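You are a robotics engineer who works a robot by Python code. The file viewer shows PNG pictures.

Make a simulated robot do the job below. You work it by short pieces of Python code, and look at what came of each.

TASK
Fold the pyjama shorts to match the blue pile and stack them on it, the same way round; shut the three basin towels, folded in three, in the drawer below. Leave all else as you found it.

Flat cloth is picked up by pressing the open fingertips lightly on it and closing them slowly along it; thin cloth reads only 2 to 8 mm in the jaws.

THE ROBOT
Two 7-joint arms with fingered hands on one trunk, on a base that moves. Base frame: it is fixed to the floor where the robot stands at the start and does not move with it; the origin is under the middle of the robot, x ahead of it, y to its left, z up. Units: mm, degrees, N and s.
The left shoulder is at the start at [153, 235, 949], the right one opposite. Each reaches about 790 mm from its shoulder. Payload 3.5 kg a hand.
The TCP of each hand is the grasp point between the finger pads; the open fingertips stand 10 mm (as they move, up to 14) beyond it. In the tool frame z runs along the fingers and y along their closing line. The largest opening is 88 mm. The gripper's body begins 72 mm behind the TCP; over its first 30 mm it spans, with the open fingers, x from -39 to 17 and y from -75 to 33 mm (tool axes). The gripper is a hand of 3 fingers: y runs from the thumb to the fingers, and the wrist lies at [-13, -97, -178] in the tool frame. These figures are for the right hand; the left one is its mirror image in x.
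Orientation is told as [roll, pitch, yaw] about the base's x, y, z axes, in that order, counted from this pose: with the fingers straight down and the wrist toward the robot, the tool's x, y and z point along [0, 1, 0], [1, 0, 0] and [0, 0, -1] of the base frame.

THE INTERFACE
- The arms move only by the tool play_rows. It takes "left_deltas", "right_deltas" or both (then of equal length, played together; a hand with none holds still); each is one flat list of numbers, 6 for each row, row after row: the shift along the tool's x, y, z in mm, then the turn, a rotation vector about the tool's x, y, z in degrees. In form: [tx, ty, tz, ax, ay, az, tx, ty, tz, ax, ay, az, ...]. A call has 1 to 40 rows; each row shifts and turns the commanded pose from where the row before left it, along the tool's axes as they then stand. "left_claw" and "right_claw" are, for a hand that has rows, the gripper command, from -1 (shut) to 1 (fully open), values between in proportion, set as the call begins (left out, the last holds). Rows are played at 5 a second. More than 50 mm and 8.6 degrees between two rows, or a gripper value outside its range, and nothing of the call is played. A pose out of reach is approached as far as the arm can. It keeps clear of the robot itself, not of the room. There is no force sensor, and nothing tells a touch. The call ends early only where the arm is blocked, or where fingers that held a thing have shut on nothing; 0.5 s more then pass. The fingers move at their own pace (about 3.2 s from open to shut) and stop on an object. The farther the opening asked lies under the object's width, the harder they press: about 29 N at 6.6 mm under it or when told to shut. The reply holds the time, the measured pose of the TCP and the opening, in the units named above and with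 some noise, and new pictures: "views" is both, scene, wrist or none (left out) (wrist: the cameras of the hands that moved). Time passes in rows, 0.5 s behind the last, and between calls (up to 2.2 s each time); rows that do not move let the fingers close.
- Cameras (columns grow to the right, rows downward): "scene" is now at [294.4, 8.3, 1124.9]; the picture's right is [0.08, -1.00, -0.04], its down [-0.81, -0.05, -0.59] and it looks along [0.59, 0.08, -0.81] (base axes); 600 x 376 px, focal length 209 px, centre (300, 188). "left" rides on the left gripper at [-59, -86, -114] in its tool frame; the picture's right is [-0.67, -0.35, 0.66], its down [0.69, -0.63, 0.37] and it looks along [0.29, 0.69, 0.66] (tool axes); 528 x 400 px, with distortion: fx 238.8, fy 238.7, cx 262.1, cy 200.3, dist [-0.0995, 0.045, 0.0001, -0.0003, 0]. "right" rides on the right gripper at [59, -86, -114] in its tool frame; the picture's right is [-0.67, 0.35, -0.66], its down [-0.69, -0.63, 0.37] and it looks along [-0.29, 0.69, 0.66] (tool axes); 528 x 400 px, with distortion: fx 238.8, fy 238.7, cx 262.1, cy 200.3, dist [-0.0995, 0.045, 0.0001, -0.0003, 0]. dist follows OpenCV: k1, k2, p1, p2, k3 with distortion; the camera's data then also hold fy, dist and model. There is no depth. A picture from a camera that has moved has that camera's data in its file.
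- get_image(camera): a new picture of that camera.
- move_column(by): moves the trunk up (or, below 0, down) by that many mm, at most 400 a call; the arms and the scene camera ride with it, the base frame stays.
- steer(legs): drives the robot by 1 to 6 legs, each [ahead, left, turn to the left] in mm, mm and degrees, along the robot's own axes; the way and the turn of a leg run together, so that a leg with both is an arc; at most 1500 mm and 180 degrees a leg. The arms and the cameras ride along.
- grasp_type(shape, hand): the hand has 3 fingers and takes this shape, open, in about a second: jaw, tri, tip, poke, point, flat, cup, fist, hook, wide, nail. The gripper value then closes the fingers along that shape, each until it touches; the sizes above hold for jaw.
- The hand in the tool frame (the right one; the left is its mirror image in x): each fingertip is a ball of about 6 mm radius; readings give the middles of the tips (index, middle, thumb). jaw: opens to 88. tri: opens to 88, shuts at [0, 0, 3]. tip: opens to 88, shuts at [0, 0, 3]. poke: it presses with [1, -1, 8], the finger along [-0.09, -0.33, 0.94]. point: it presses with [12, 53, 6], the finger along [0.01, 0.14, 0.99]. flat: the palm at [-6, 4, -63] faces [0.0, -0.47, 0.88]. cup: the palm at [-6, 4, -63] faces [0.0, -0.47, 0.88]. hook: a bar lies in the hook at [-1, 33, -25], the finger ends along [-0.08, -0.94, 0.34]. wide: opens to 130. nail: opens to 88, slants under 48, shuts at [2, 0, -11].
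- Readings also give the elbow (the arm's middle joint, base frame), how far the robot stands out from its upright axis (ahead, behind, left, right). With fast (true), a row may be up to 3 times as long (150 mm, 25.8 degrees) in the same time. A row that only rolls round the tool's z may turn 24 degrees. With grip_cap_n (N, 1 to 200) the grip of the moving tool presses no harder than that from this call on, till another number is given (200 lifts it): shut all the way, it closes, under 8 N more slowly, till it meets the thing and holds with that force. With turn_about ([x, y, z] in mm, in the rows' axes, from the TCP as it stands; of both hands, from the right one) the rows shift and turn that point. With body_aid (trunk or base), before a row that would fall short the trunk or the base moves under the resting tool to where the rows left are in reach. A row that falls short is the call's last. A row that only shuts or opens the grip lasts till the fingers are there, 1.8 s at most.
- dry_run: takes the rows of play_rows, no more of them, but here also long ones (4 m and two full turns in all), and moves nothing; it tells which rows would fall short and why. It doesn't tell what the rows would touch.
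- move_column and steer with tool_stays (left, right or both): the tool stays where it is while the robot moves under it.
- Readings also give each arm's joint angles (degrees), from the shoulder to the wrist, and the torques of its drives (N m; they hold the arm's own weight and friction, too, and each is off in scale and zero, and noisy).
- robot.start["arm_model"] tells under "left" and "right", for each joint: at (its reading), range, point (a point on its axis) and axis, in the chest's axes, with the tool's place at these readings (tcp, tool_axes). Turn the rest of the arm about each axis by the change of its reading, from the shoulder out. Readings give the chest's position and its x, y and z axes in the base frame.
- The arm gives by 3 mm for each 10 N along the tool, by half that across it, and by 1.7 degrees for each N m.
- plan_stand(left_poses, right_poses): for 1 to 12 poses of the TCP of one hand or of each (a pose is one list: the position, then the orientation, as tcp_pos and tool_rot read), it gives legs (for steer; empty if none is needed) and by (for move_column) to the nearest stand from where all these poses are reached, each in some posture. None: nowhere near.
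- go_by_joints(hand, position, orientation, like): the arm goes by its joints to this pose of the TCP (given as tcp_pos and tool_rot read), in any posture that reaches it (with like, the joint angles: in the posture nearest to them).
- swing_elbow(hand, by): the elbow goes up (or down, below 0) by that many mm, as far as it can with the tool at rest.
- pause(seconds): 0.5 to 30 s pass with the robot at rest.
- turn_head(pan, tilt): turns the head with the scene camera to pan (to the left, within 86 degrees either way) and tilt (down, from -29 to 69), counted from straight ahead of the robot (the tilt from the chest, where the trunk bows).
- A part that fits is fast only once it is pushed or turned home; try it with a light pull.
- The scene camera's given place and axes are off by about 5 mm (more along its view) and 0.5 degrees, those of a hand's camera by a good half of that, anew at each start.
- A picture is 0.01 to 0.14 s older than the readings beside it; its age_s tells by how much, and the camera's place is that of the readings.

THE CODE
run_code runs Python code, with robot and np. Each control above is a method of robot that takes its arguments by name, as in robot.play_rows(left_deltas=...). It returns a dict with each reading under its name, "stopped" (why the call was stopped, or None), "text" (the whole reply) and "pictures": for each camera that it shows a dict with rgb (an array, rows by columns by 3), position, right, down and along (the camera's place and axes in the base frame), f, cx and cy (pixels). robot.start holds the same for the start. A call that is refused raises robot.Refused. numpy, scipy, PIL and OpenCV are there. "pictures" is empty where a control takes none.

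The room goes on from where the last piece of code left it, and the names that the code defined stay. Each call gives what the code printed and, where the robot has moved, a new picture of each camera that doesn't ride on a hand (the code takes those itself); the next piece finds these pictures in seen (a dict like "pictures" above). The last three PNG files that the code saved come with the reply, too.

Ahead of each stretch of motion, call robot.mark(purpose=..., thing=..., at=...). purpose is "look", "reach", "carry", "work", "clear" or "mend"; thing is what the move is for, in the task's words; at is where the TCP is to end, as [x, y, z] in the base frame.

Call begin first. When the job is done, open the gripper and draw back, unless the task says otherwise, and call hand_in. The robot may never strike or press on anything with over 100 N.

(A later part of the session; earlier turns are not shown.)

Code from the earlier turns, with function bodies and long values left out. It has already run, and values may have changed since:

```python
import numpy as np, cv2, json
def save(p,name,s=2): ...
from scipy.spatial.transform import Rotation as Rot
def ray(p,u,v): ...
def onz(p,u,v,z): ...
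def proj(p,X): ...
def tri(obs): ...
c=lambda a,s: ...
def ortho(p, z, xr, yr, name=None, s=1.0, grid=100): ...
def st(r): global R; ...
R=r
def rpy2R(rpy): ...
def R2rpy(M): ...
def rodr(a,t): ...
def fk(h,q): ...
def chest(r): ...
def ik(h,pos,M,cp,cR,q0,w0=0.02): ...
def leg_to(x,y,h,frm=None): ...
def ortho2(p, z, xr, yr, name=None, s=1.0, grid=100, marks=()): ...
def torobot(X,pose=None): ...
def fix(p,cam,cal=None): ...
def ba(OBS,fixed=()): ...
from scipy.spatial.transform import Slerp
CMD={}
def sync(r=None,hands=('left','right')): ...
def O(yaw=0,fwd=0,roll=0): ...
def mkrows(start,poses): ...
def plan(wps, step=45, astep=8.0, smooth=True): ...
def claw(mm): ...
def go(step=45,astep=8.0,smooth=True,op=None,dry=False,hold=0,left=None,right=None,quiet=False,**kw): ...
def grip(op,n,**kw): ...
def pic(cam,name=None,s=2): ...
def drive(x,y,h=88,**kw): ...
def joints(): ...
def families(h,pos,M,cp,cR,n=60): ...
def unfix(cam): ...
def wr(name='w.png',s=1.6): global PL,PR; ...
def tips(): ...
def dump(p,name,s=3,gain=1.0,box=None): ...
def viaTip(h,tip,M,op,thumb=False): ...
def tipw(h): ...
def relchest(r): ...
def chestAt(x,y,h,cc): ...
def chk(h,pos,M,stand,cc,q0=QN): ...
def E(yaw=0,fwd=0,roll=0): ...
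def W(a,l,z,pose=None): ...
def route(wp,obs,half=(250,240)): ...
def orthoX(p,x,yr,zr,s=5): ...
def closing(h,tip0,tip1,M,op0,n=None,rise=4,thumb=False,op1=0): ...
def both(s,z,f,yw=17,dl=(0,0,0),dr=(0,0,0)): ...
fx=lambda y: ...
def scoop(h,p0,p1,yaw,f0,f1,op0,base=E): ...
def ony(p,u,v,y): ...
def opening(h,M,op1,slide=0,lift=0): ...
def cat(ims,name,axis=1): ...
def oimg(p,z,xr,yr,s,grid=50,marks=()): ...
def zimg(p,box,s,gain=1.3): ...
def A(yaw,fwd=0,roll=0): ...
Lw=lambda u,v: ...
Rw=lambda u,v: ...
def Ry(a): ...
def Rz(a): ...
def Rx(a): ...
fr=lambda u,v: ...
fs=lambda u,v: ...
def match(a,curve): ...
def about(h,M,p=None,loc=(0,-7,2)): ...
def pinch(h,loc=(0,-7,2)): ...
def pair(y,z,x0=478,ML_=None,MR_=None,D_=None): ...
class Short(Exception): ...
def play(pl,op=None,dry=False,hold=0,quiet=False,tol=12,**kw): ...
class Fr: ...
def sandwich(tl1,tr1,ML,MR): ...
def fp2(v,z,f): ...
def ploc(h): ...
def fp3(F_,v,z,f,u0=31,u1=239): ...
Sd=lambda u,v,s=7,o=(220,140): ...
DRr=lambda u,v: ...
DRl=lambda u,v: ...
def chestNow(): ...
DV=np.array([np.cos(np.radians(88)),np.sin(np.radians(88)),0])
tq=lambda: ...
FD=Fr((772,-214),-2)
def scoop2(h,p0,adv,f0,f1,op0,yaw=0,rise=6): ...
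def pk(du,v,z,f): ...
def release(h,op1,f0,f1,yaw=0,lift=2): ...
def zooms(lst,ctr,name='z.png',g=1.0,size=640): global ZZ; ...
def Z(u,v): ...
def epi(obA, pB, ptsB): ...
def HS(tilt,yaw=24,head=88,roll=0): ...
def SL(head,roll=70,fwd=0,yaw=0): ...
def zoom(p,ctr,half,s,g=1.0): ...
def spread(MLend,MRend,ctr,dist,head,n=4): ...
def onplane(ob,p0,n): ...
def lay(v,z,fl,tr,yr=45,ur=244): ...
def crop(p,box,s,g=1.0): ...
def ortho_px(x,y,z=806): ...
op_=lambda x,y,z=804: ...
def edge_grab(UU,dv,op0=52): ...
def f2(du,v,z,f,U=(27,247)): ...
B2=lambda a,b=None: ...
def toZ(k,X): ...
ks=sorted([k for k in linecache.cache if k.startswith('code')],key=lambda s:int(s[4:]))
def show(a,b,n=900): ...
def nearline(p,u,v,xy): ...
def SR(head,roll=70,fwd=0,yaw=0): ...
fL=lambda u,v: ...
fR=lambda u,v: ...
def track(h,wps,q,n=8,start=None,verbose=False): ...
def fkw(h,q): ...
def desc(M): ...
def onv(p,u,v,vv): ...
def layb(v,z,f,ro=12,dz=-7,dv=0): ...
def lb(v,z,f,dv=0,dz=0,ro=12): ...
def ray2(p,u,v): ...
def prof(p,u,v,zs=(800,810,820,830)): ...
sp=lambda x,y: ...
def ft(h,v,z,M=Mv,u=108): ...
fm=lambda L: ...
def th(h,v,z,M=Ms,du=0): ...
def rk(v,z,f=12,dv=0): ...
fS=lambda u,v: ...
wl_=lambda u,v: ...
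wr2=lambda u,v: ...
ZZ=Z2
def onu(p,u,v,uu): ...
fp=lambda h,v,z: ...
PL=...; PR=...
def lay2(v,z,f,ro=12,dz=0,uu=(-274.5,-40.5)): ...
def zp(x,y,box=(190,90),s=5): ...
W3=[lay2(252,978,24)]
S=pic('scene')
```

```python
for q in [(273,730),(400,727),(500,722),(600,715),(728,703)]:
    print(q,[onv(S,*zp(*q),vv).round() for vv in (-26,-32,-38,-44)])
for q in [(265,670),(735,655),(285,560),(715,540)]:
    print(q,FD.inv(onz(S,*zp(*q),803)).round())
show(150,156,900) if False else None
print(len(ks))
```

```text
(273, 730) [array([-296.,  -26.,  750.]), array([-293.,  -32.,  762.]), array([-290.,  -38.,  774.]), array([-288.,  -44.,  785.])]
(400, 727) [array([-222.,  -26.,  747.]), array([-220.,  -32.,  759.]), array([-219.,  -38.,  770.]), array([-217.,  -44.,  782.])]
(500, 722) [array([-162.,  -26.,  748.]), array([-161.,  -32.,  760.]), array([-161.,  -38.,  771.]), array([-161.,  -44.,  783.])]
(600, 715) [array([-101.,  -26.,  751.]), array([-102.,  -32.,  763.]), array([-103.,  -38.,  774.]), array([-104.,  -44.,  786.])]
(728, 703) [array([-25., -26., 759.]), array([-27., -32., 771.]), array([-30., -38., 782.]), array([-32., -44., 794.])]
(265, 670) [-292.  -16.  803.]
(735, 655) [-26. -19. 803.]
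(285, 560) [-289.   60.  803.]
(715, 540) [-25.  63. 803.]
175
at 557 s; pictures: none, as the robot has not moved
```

```python
W4=[lay2(267,972,24),lay2(264,937,25),lay2(234,903,27),lay2(192,878,28),lay2(160,852,28),lay2(143,829,27)]
r=go(left=[w[0] for w in W4],right=[w[1] for w in W4],step=[9,16,16,16,15,12],astep=6,dry=True)
if 'every row' in r['text']:
    robot.mark(purpose='work',thing='fold the far third of the brown basin towel over the middle',at=[float(x) for x in W4[-1][0][0].round()])
    r=go(left=[w[0] for w in W4],right=[w[1] for w in W4],step=[9,16,16,16,15,12],astep=6); tips()
    S=pic('scene'); wr('k6w.png'); dump(S,'k6s.png',5,1.2,(190,90,410,260)); ortho2(S,808,(400,850),(-320,130),'k6o.png',2.4,50)
```

```text
DRY 16 every row is in reach
left fingertips at the last pose, as now bent (base frame): [[512.0, -57.0, 827.0], [497.0, -61.0, 822.0], [506.0, -64.0, 823.0]]
right fingertips at the last pose, as now bent (base frame): [[732.0, -65.0, 828.0], [747.0, -67.0, 824.0], [737.0, -73.0, 823.0]]
t: 561.7 | stopped: None | left_tcp_pos: [505.3, -60.1, 826.7] | left_tool_rot: [-13.5, -26.3, 94.1] | left_opening: 0.0 | right_tcp_pos: [738.2, -68.5, 828.0] | right_tool_rot: [13.4, -26.1, 81.9] | right_opening: 0.0 | robot x, y, heading: [597.6, -690.6, 88.0]
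tips [[-6.0, 2.2, 2.6], [8.4, -3.5, 2.1], [0.2, -5.0, 1.9]] [[6.4, 3.3, 2.8], [-9.1, 1.6, 2.7], [-0.3, -6.2, 2.5]]
at 562 s; pictures: scene, k6w.png, k6s.png, k6o.png
```

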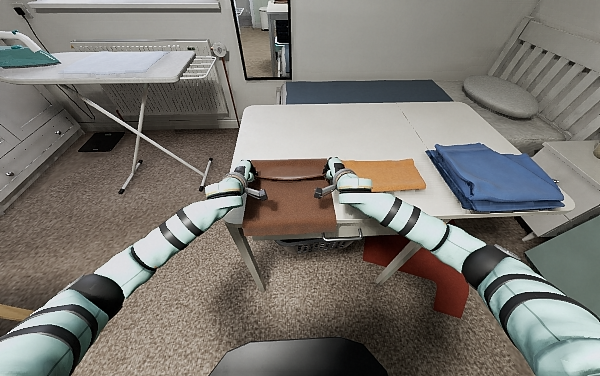

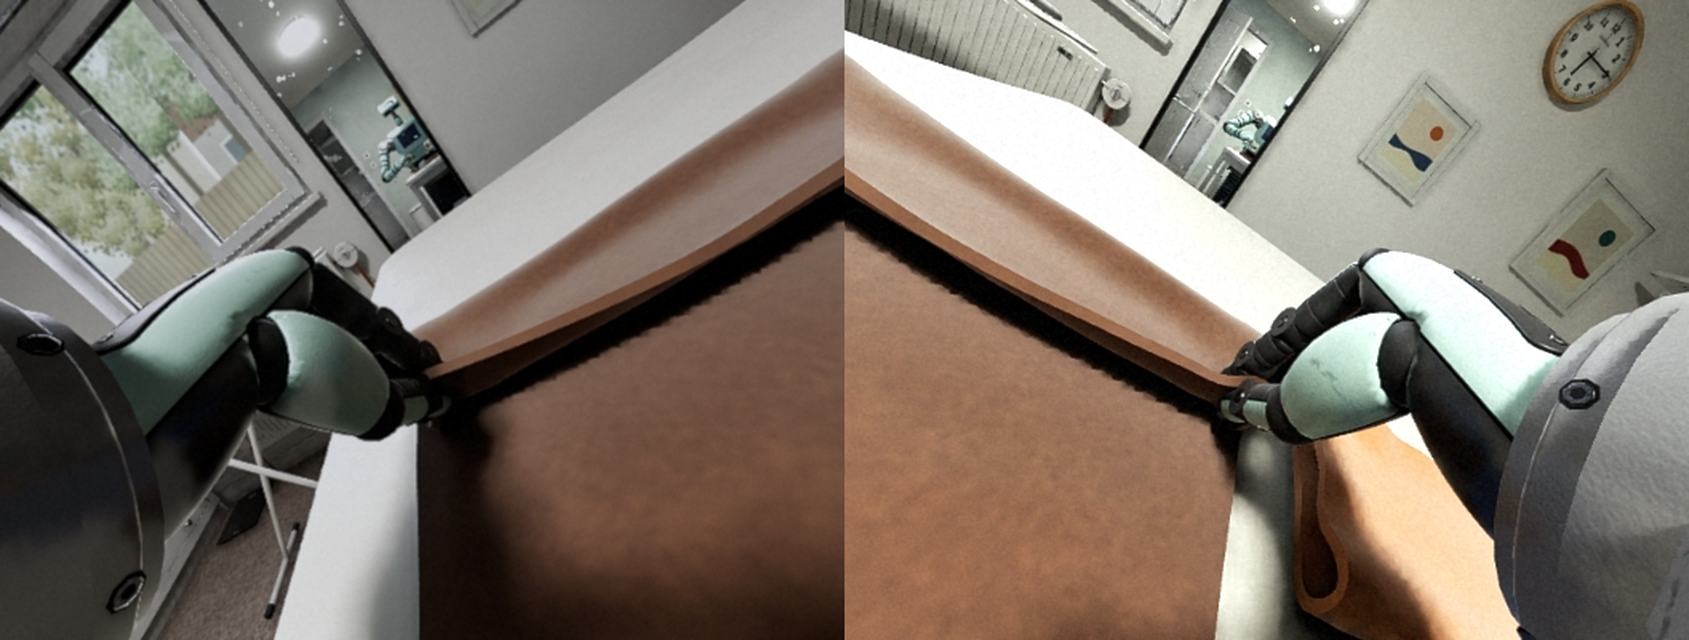

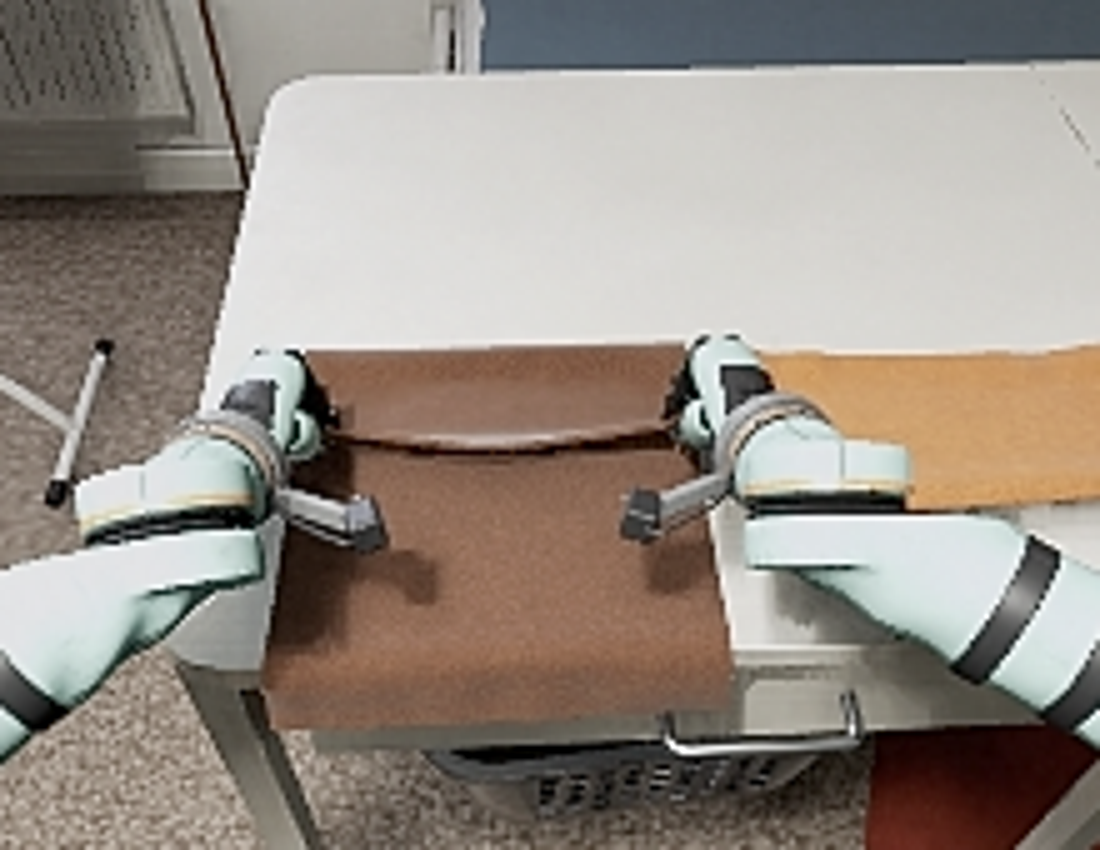

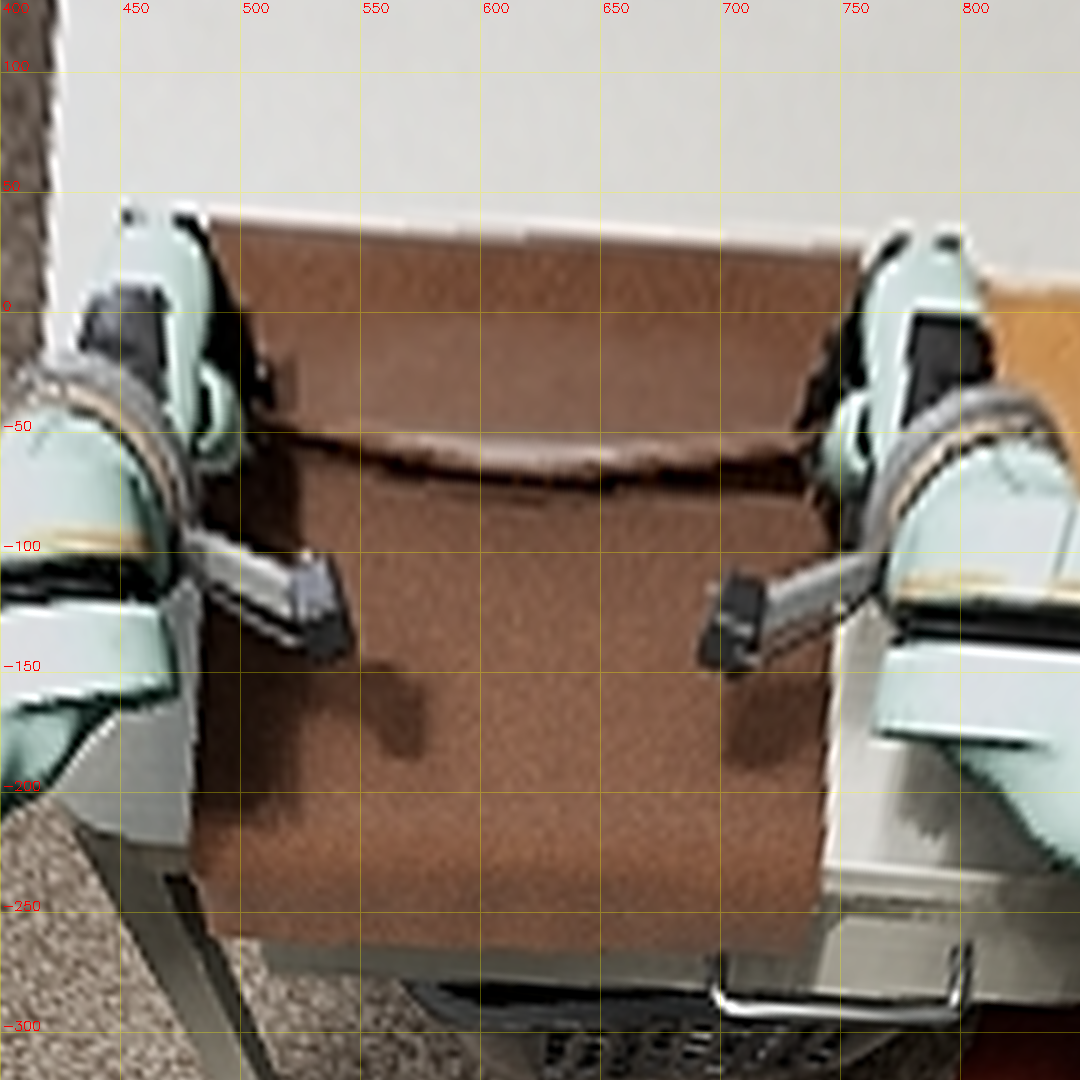

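```python
W5=[lay2(132,840,27),lay2(121,828,27)]
r=go(left=[w[0] for w in W5],right=[w[1] for w in W5],step=8); tips()
S=pic('scene'); wr('k7w.png'); ortho2(S,808,(400,850),(-320,130),'k7o.png',2.4,50)
```

```text
t: 562.9 | stopped: None | left_tcp_pos: [504.3, -82.0, 825.9] | left_tool_rot: [-13.5, -26.3, 94.1] | left_opening: 0.0 | right_tcp_pos: [737.2, -90.4, 827.0] | right_tool_rot: [13.4, -26.1, 81.9] | right_opening: 0.0 | robot x, y, heading: [597.6, -690.6, 88.0]
tips [[-6.0, 2.2, 2.6], [8.4, -3.5, 2.1], [0.2, -5.0, 1.9]] [[6.4, 3.3, 2.8], [-9.1, 1.6, 2.7], [-0.3, -6.2, 2.5]]
at 563 s; pictures: scene, k7w.png, k7o.png
```

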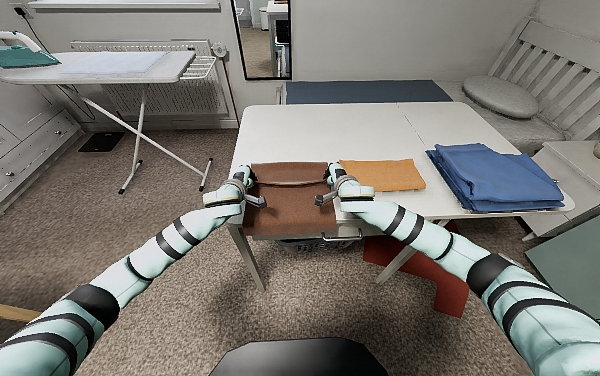

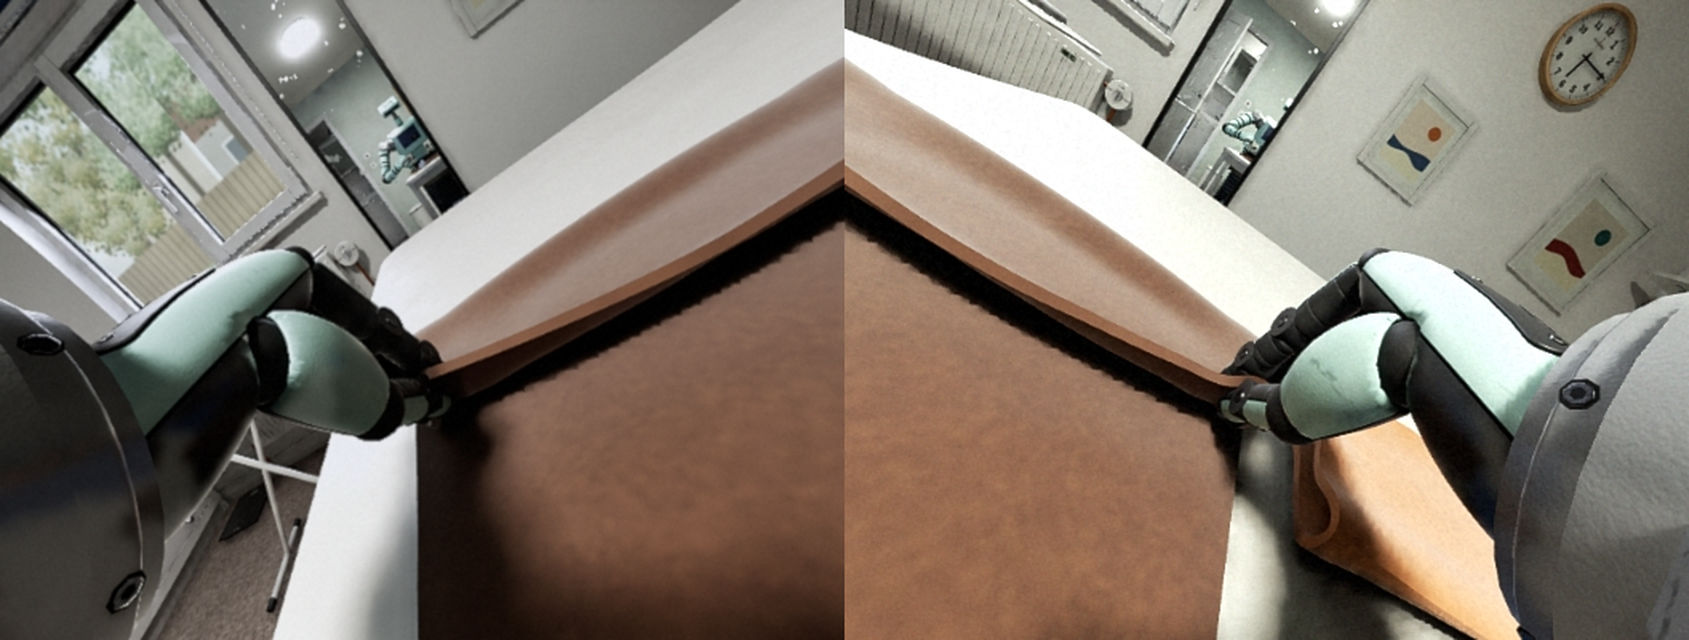

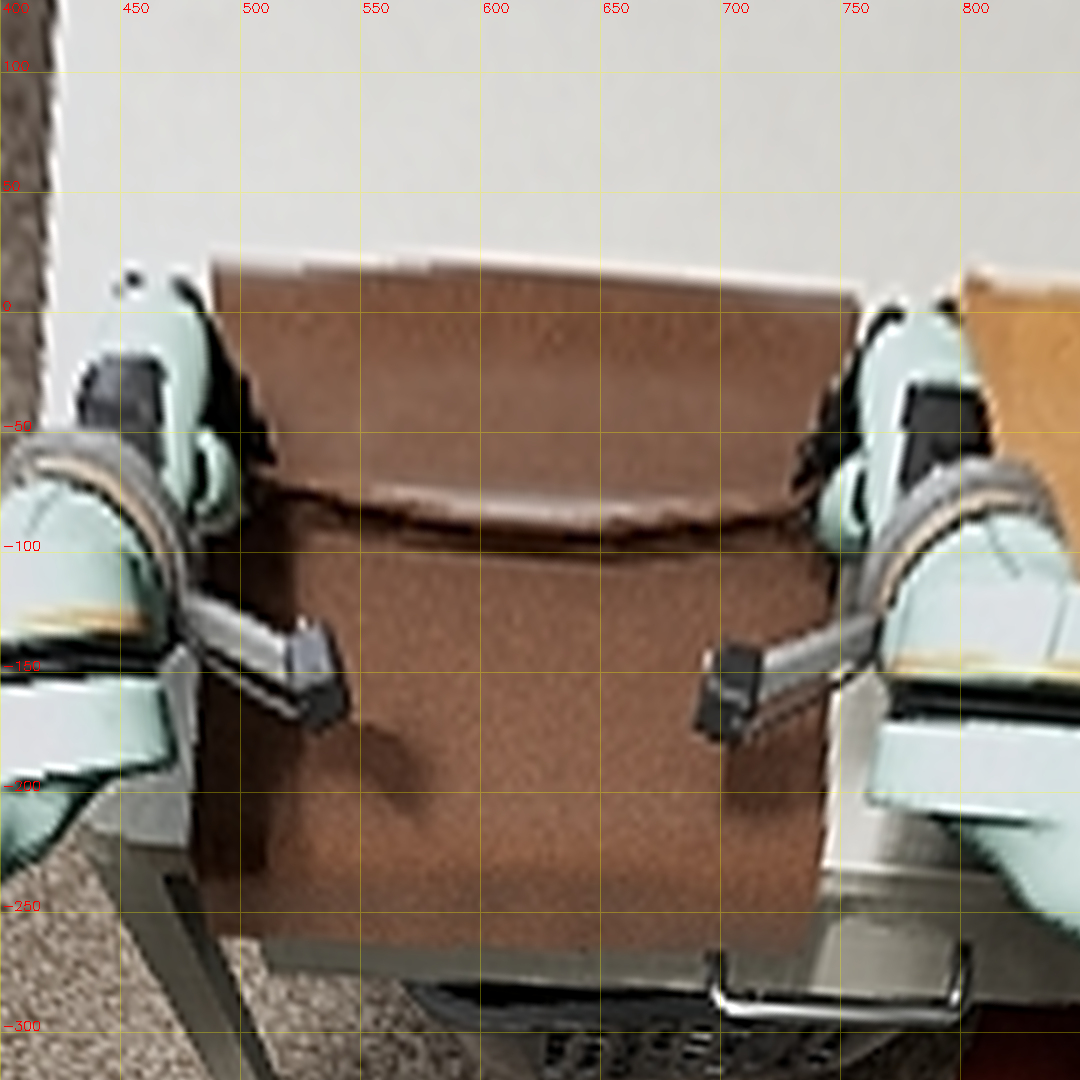

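```python
robot.mark(purpose='clear',thing='far third of the brown basin towel',at=[float(x) for x in FD(-274,90,835).round()])
Mf=O(0,9); pl={}; n=11
for h in ('left','right'):
    p0,M0=CMD[h]; tip=p0+M0@np.array([2 if h=='left' else -2,2,3.]); sl=Slerp([0,1],Rot.from_matrix([M0,Mf])); pl[h]=[]
    for k in range(1,n+1):
        op=min(58,5.5*(k-0.3)); t=k/n
        pl[h].append(viaTip(h,tip+DV*(4*min(1,k/2)-7*t*t)+[0,0,2+8*t],sl(min(1,t*1.25)).as_matrix(),op))
r=play(pl,op=B2(58)); print([FD.inv(t) for h in pl for t in tipw(h)])
S=pic('scene'); wr('k8w.png'); ortho2(S,808,(400,850),(-320,130),'k8o.png',2.4,50)
```

```text
t: 565.5 | stopped: None | left_tcp_pos: [503.4, -116.7, 830.7] | left_tool_rot: [-0.2, -9.2, 88.1] | left_opening: 58.1 | right_tcp_pos: [735.8, -125.1, 832.5] | right_tool_rot: [0.1, -8.7, 88.0] | right_opening: 56.8 | robot x, y, heading: [597.6, -690.6, 88.0]
[array([-265.3,  122.1,  833.2]), array([-281.1,  122.6,  833.6]), array([-271.4,   54.5,  822.2]), array([-43.8, 122.3, 835.1]), array([-29.9, 122.6, 835.1]), array([-39.5,  52. , 824.6])]
at 566 s; pictures: scene, k8w.png, k8o.png
```

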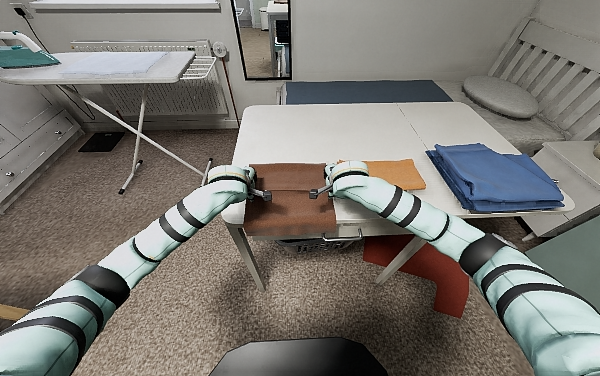

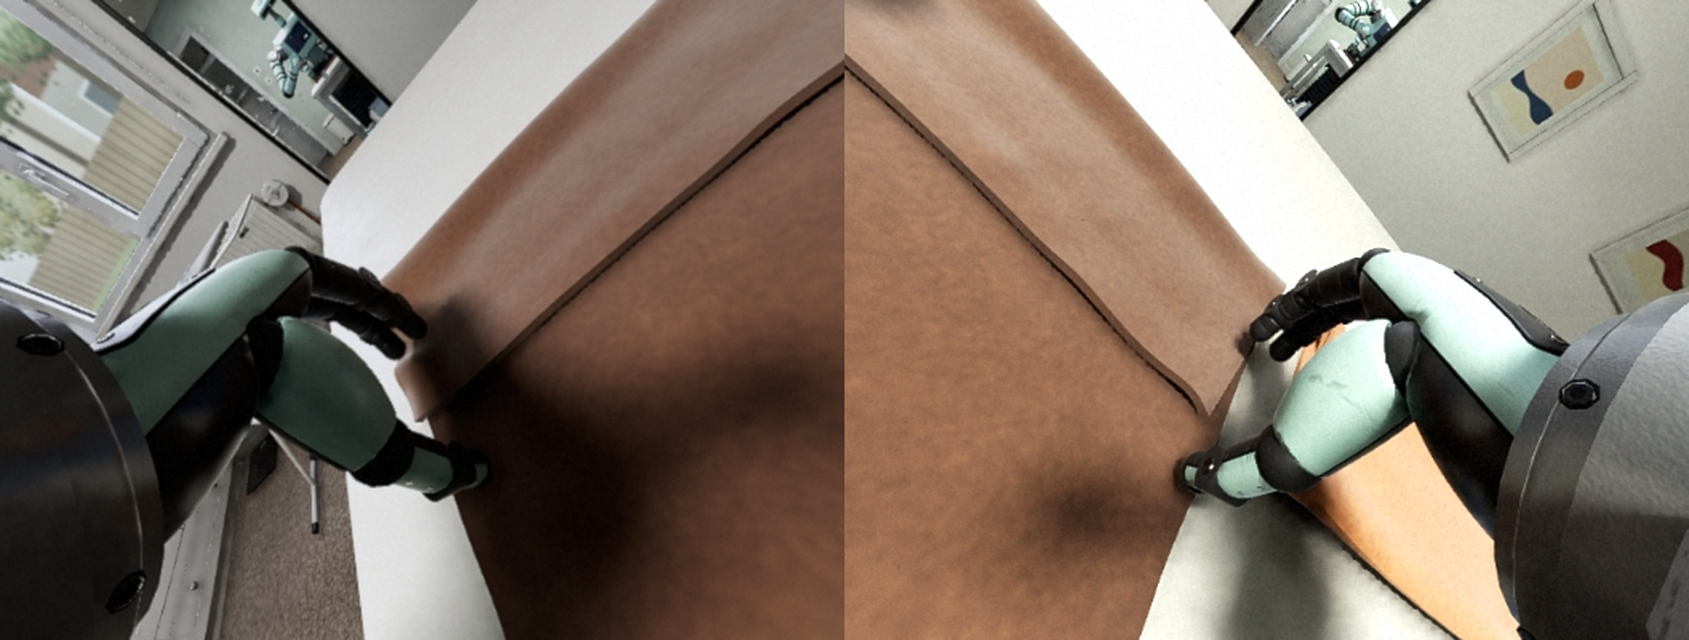

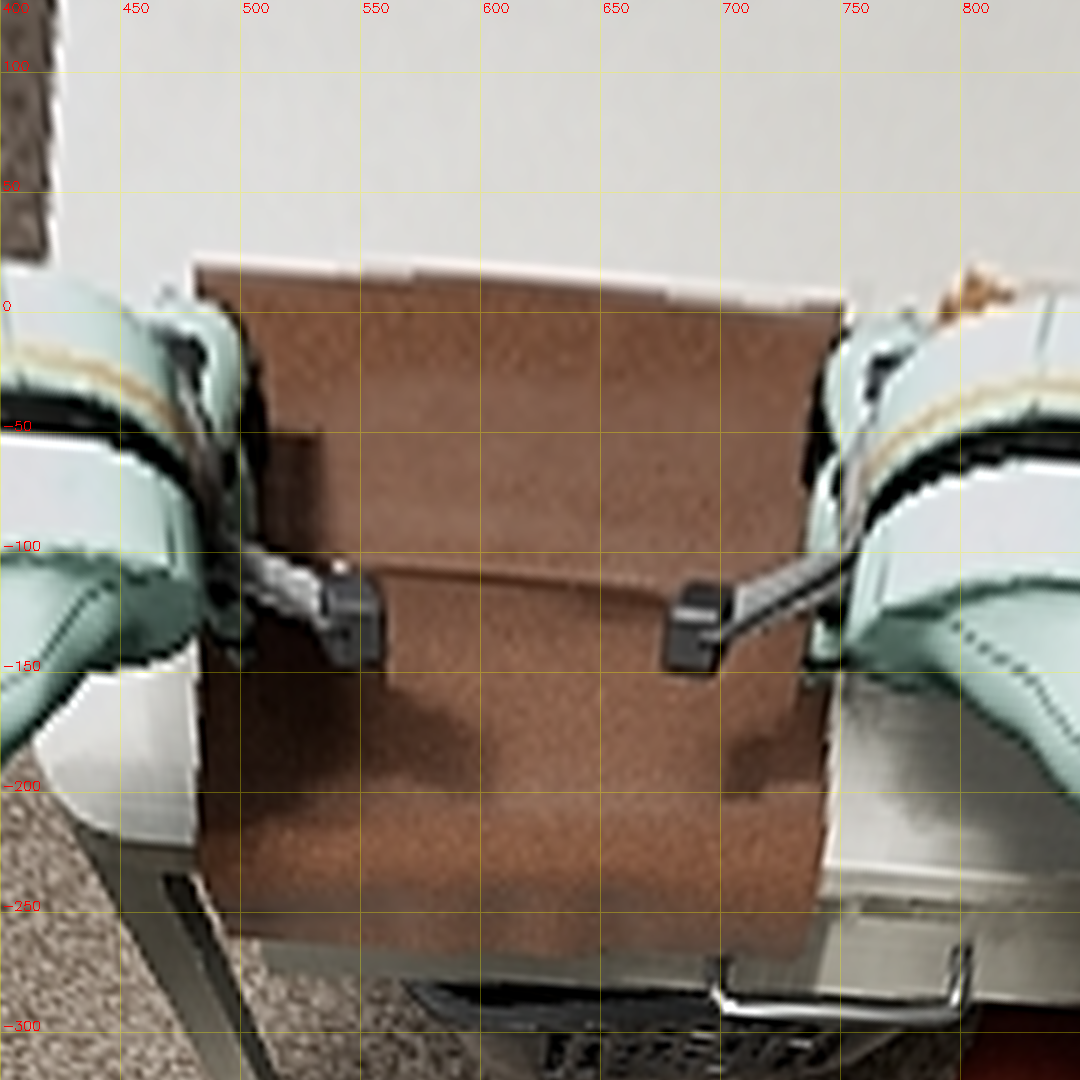

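```python
UB={'left':-276,'right':-42}
robot.mark(purpose='reach',thing='brown basin towel, near corners',at=[float(x) for x in FD(-276,-30,795).round()])
w={h:[(FD(UB[h]*0.5+FD.inv(CMD[h][0])[0]*0.5,55,862),O(0,20)),(FD(UB[h],-32,852),O(0,42)),(FD(UB[h],-74,808),O(0,58))] for h in UB}
d=go(left=w['left'],right=w['right'],step=[20,33,26],dry=True)
if 'every row' in d['text']:
    r=go(left=w['left'],right=w['right'],step=[20,33,26],op=B2(46)); joints(); print([FD.inv(t) for h in UB for t in tipw(h)])
    S=pic('scene'); wr('k9w.png')
    zooms([(S,22),(PL,80)],FD(-285,-30,785),'k9l.png',g=0.7,size=800); Z1=ZZ
    zooms([(S,22),(PR,80)],FD(-35,-30,785),'k9r.png',g=0.7,size=800); Z2=ZZ
```

```text
DRY 8 every row is in reach
left fingertips at the last pose, as now bent (base frame): [[503.0, -256.0, 833.0], [487.0, -255.0, 834.0], [496.0, -293.0, 774.0]]
right fingertips at the last pose, as now bent (base frame): [[725.0, -264.0, 835.0], [739.0, -265.0, 835.0], [728.0, -303.0, 776.0]]
t: 567.7 | stopped: None | left_tcp_pos: [496.4, -276.9, 804.8] | left_tool_rot: [-0.2, -57.9, 88.2] | left_opening: 45.4 | right_tcp_pos: [728.7, -285.8, 806.6] | right_tool_rot: [0.3, -58.0, 87.7] | right_opening: 44.9 | robot x, y, heading: [597.6, -690.6, 88.0]
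[[18.2, 38.8, -67.5, 119.7, -48.6, -90.3, 122.3], [24.7, 40.0, -74.3, 119.8, -42.1, -98.9, 127.1]] [[203.0, -553.0, 866.0], [1009.0, -552.0, 876.0]] [-199.0, 256.0]
[array([-268.2,  -54.2,  827.8]), array([-282.7,  -54.4,  828.2]), array([-273.5,  -85.2,  778.3]), array([-46.1, -55.4, 829.8]), array([-31.6, -55.7, 829.7]), array([-41.1, -87.7, 780.1])]
at 568 s; pictures: scene, k9w.png, k9l.png, k9r.png
```

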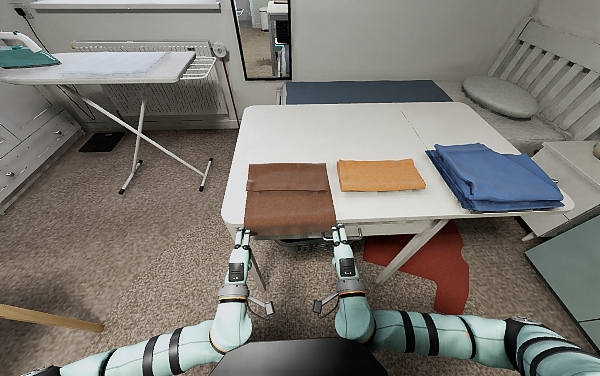

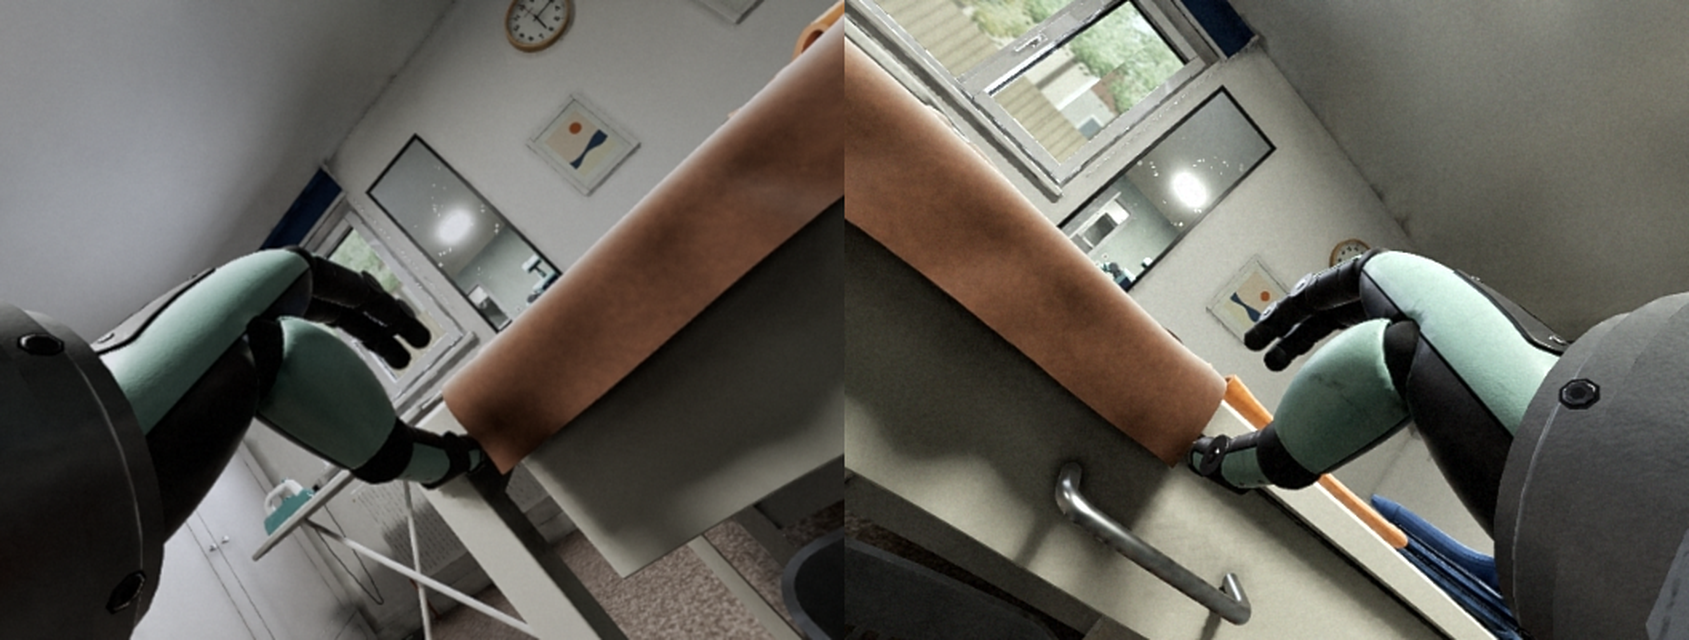

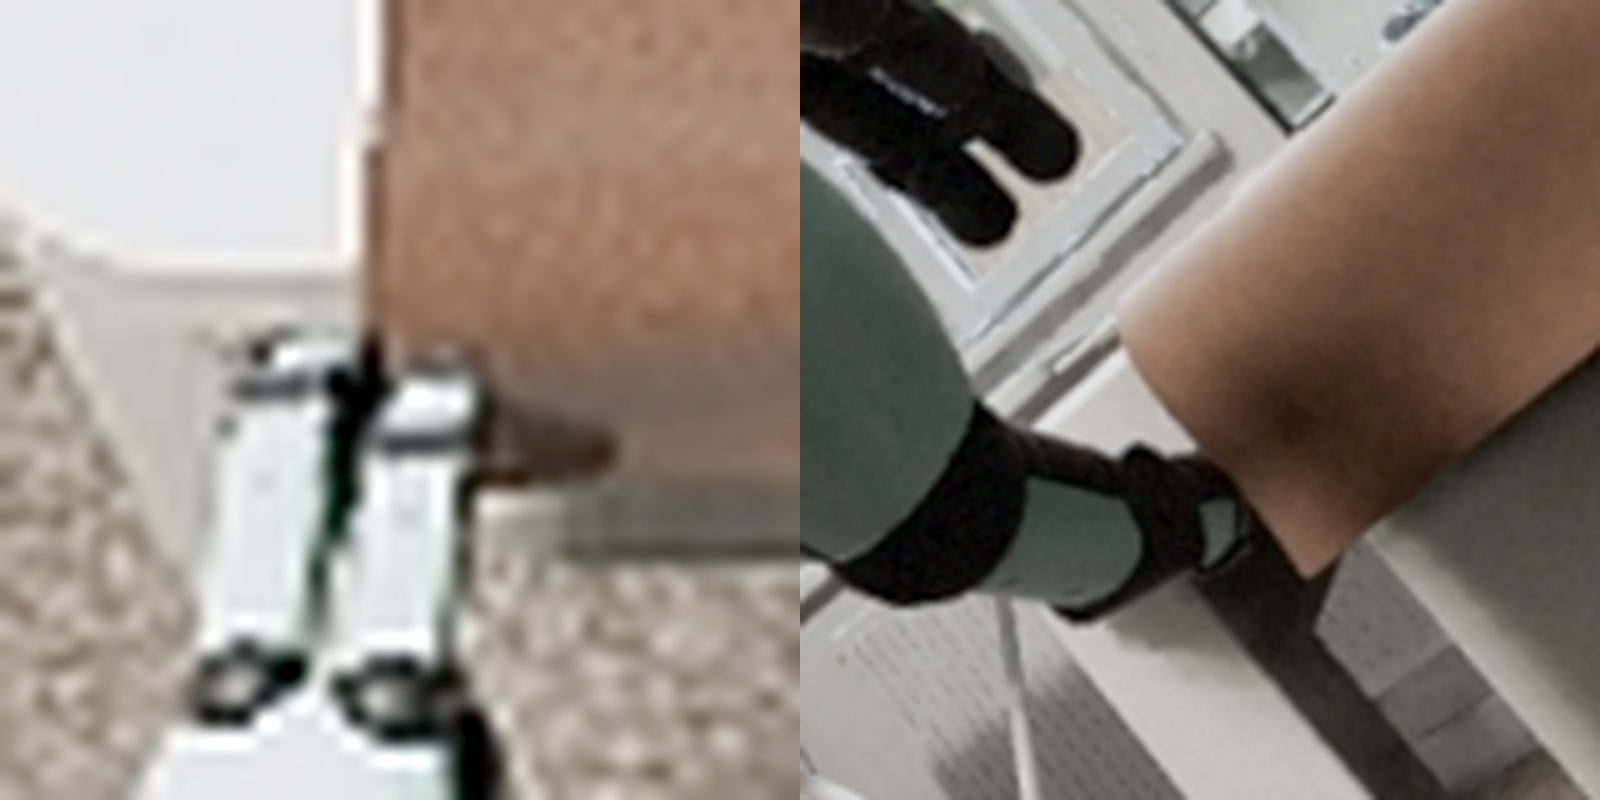

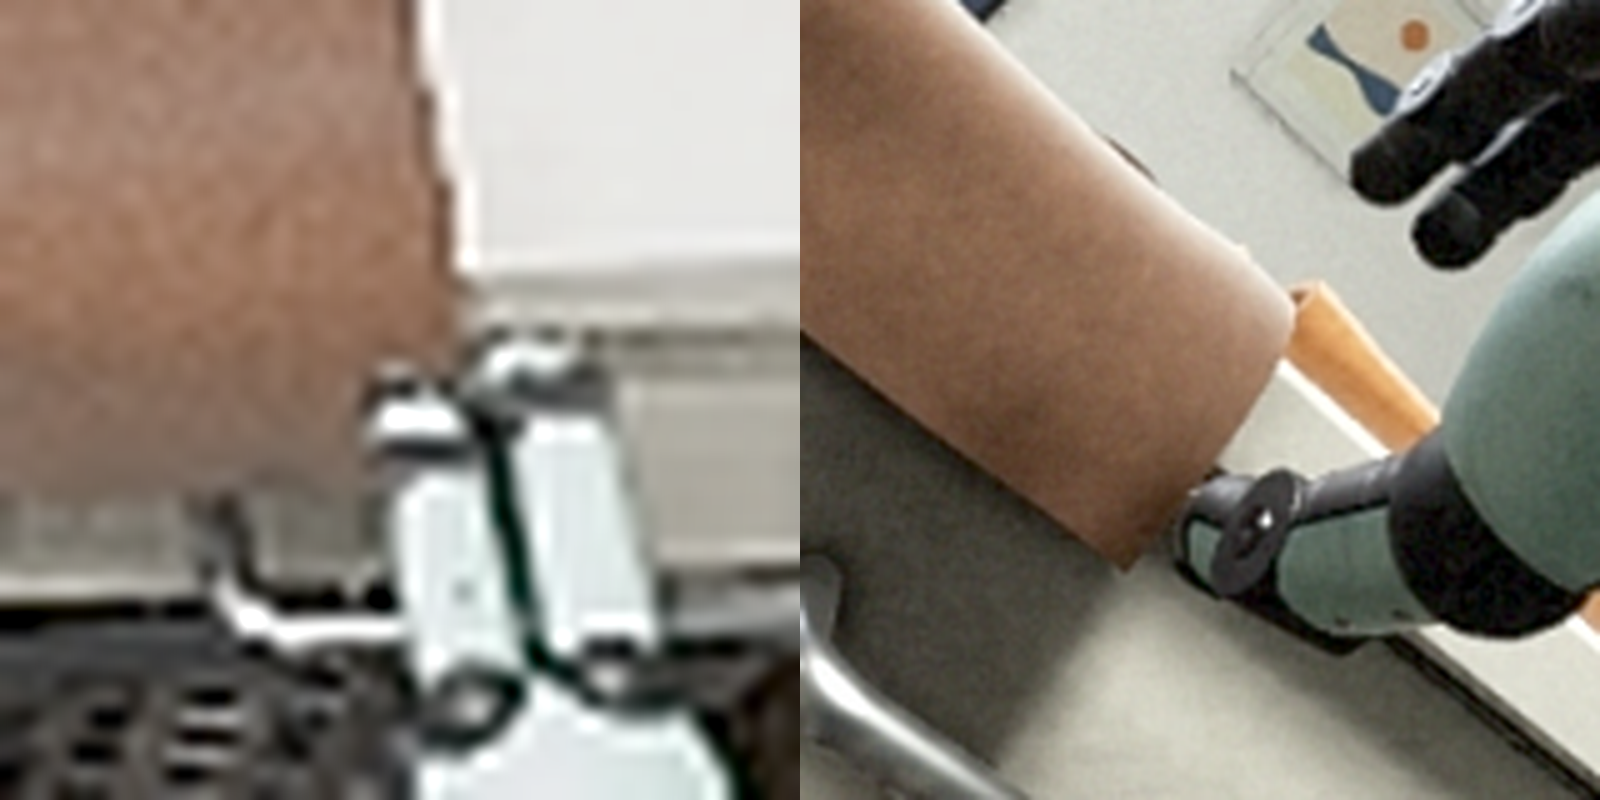

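```python
ZZ=Z1; a=Z(1308,578); print('L corner',[onu(a[0],a[1],a[2],uu).round() for uu in (-286,-290,-294)])
for q in [(1120,310),(1140,385),(1195,455),(1250,520)]:
    b=Z(*q); print(q,onu(b[0],b[1],b[2],-291).round())
ZZ=Z2; a2=Z(1128,572); print('R corner',[onu(a2[0],a2[1],a2[2],uu).round() for uu in (-22,-26,-30)])
for q in [(1295,305),(1283,365),(1220,455),(1165,525)]:
    b=Z(*q); print(q,onu(b[0],b[1],b[2],-26).round())
# hem corners from the earlier scene picture (same camera place)
X,e=tri([a,(S,*zp(273,730))]); print(FD.inv(X),e)
X,e=tri([a2,(S,*zp(728,708))]); print(FD.inv(X),e)
ortho2(S,808,(400,850),(-320,130),'k9o.png',2.4,50)
```

```text
L corner [array([-286.,  -41.,  756.]), array([-290.,  -32.,  754.]), array([-294.,  -22.,  752.])]
(1120, 310) [-291.  -15.  806.]
(1140, 385) [-291.  -30.  794.]
(1195, 455) [-291.  -32.  779.]
(1250, 520) [-291.  -32.  766.]
R corner [array([-22., -21., 756.]), array([-26., -31., 758.]), array([-30., -41., 760.])]
(1295, 305) [-26.  -7. 808.]
(1283, 365) [-26. -23. 798.]
(1220, 455) [-26. -28. 781.]
(1165, 525) [-26. -30. 767.]
[-294.   -27.5  752.6] [2.2, 2.2]
[-25.3 -29.7 757.9] [0.3, 0.3]
at 568 s; pictures: k9o.png
```

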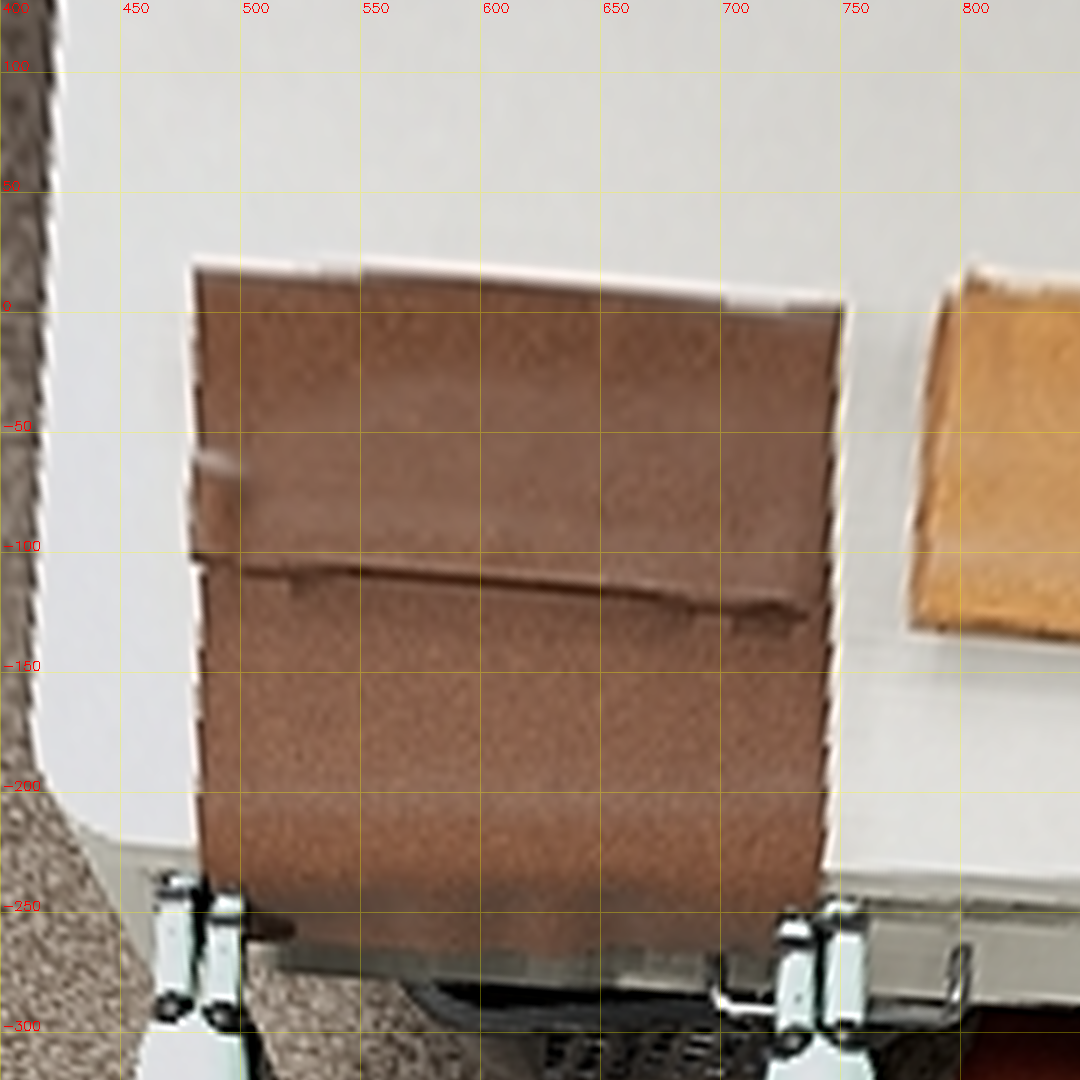

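```python
p0,M0=np.array(R['right_tcp_pos']),CMD['right'][1]
def intool(q,x=0):
    o,d=ray(PR,q[0]/1.6-528,q[1]/1.6); o=M0.T@(o-p0); d=M0.T@d; t=(x-o[0])/d[0]; return (o+d*t).round(1)
for q in [(1195,458),(1215,460),(1240,464),(1285,455),(1340,400),(1400,360),(1240,437),(1240,492),(1290,488),(1275,425)]: print(q,intool(q))
print(R['right_fingertips'])
```

```text
(1195, 458) [  0.  -29.8  11.9]
(1215, 460) [  0.  -32.7  -3.1]
(1240, 464) [  0.  -36.2 -19. ]
(1285, 455) [  0.  -35.8 -38.4]
(1340, 400) [  0. -21. -53.]
(1400, 360) [  0.  -13.1 -70.4]
(1240, 437) [  0.  -24.9 -11.9]
(1240, 492) [  0.  -45.8 -25. ]
(1290, 488) [  0.  -46.  -44.6]
(1275, 425) [  0.  -23.7 -28.5]
[[5.4, 29.1, 2.8], [-9.1, 28.9, 2.6], [0.2, -30.1, 1.8]]
at 568 s; pictures: none, as the robot has not moved
```

```python
UB={'left':-275,'right':-42.5}; TZ={'left':739,'right':742}
def tb(h,v,z,f,op): return viaTip(h,FD(UB[h],v,z),O(0,f),op,True)
pl={}
for h in UB:
    z=TZ[h]; keys=[(-84,775,60,49),(-81,768,62.5,54),(-77,761,65,60),(-72,754,67.5,65),(-65,z+6,70,71),(-55,z+2,71.5,76),(-42,z,72,76),(-28,z,72,76),(-17,z,72,76),(-12,z,72,76)]
    pl[h]=[tb(h,*k) for k in keys]
d=play(pl,dry=True); print(d['text'][:300])
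if 'every row' in d['text']:
    r=play(pl,op=B2(76)); joints(); print([FD.inv(t) for h in UB for t in tipw(h)])
    S=pic('scene'); wr('k10w.png')
```

```text
DRY 10 every row is in reach
left fingertips at the last pose, as now bent (base frame): [[505.0, -191.0, 806.0], [491.0, -191.0, 806.0], [500.0, -209.0, 751.0]]
right fingertips at the last pose, as now bent (base frame): [[726.0, -200.0, 810.0], [740.0, -200.0, 810.0], [731.0, -219.0, 755.0]]
every row is in reach
left fingertips at the last pose, as now bent (base frame): [[505.0, -191.0, 806.0], [491.0, -191.0, 806.0], [500.0, -209.0, 751.0]]
right fingertips at the last pose, as now bent (base frame): [[726.0, -200.0, 810.0], [740.0, -200.0, 810.0], [731.0, -219.0, 755.0]]
t: 570.2 | stopped: None | left_tcp_pos: [499.9, -202.8, 778.9] | left_tool_rot: [0.1, -72.0, 88.0] | left_opening: 75.9 | right_tcp_pos: [730.9, -211.1, 783.6] | right_tool_rot: [0.7, -71.9, 87.2] | right_opening: 74.8 | robot x, y, heading: [597.6, -690.6, 88.0]
[[25.9, 31.8, -66.5, 93.7, -62.4, -89.5, 142.3], [31.1, 33.3, -73.0, 94.7, -54.4, -96.6, 144.6]] [[241.0, -513.0, 858.0], [975.0, -516.0, 870.0]] [-199.0, 256.0]
[array([-267.3,   17.6,  818.8]), array([-281.9,   18.9,  819.4]), array([-272.5,  -10. ,  735.1]), array([-46.4,  17.8, 824.7]), array([-31.4,  18.4, 824.4]), array([-41.1,  -9.8, 740.4])]
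at 570 s; pictures: scene, k10w.png
```

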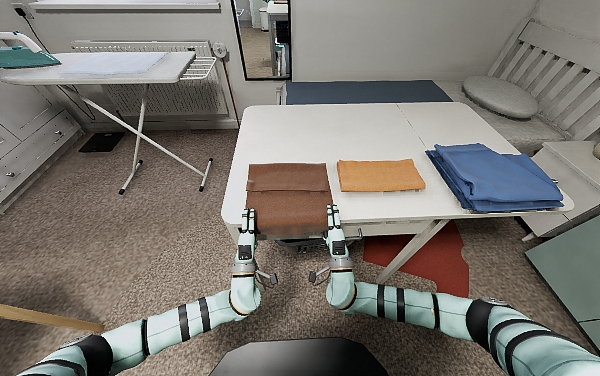

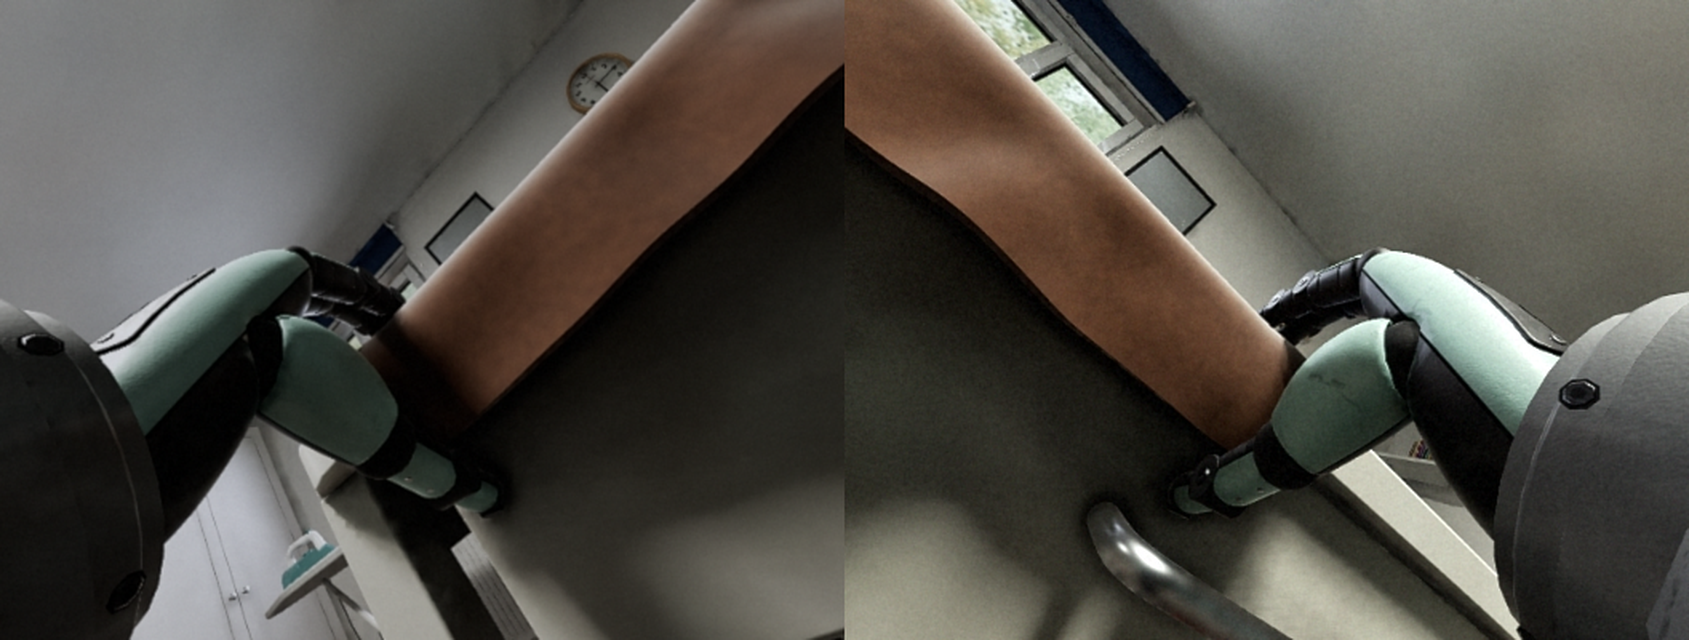

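```python
robot.mark(purpose='reach',thing='brown basin towel, near corners',at=[float(x) for x in FD(-275,-40,803).round()])
pl={}
for h in UB:
    o=2.5 if h=='left' else 1
    keys=[(-13,744,72,71),(-15,749,72,66),(-20,754,72,60),(-26,760,72,55),(-31,766,72,49),(-36,773,72,44),(-40,780,72,38),(-43,786,72,33),(-44,790,72,28),(-44,791,72,28)]
    pl[h]=[tb(h,v,z+o,f,op) for v,z,f,op in keys]
d=play(pl,dry=True)
if 'every row' in d['text']:
    r=play(pl,op=B2(28)); print([FD.inv(t) for h in UB for t in tipw(h)])
    S=pic('scene'); wr('k11w.png'); dump(S,'k11s.png',7,1.3,(215,150,365,260))
```

```text
DRY 10 every row is in reach
left fingertips at the last pose, as now bent (base frame): [[504.0, -226.0, 851.0], [489.0, -226.0, 851.0], [498.0, -253.0, 767.0]]
right fingertips at the last pose, as now bent (base frame): [[725.0, -234.0, 852.0], [739.0, -235.0, 852.0], [729.0, -263.0, 768.0]]
t: 572.4 | stopped: None | left_tcp_pos: [498.1, -242.2, 810.1] | left_tool_rot: [0.1, -72.0, 88.0] | left_opening: 11.1 | right_tcp_pos: [729.6, -250.7, 811.0] | right_tool_rot: [0.5, -71.8, 87.4] | right_opening: 25.8 | robot x, y, heading: [597.6, -690.6, 88.0]
[array([-267.3,  -33.7,  815.1]), array([-281. ,  -32.2,  817.3]), array([-272.4,  -40.5,  798.5]), array([-45.7, -29. , 827.1]), array([-31.6, -29. , 828.8]), array([-40.7, -42.6, 790. ])]
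at 573 s; pictures: scene, k11w.png, k11s.png
```

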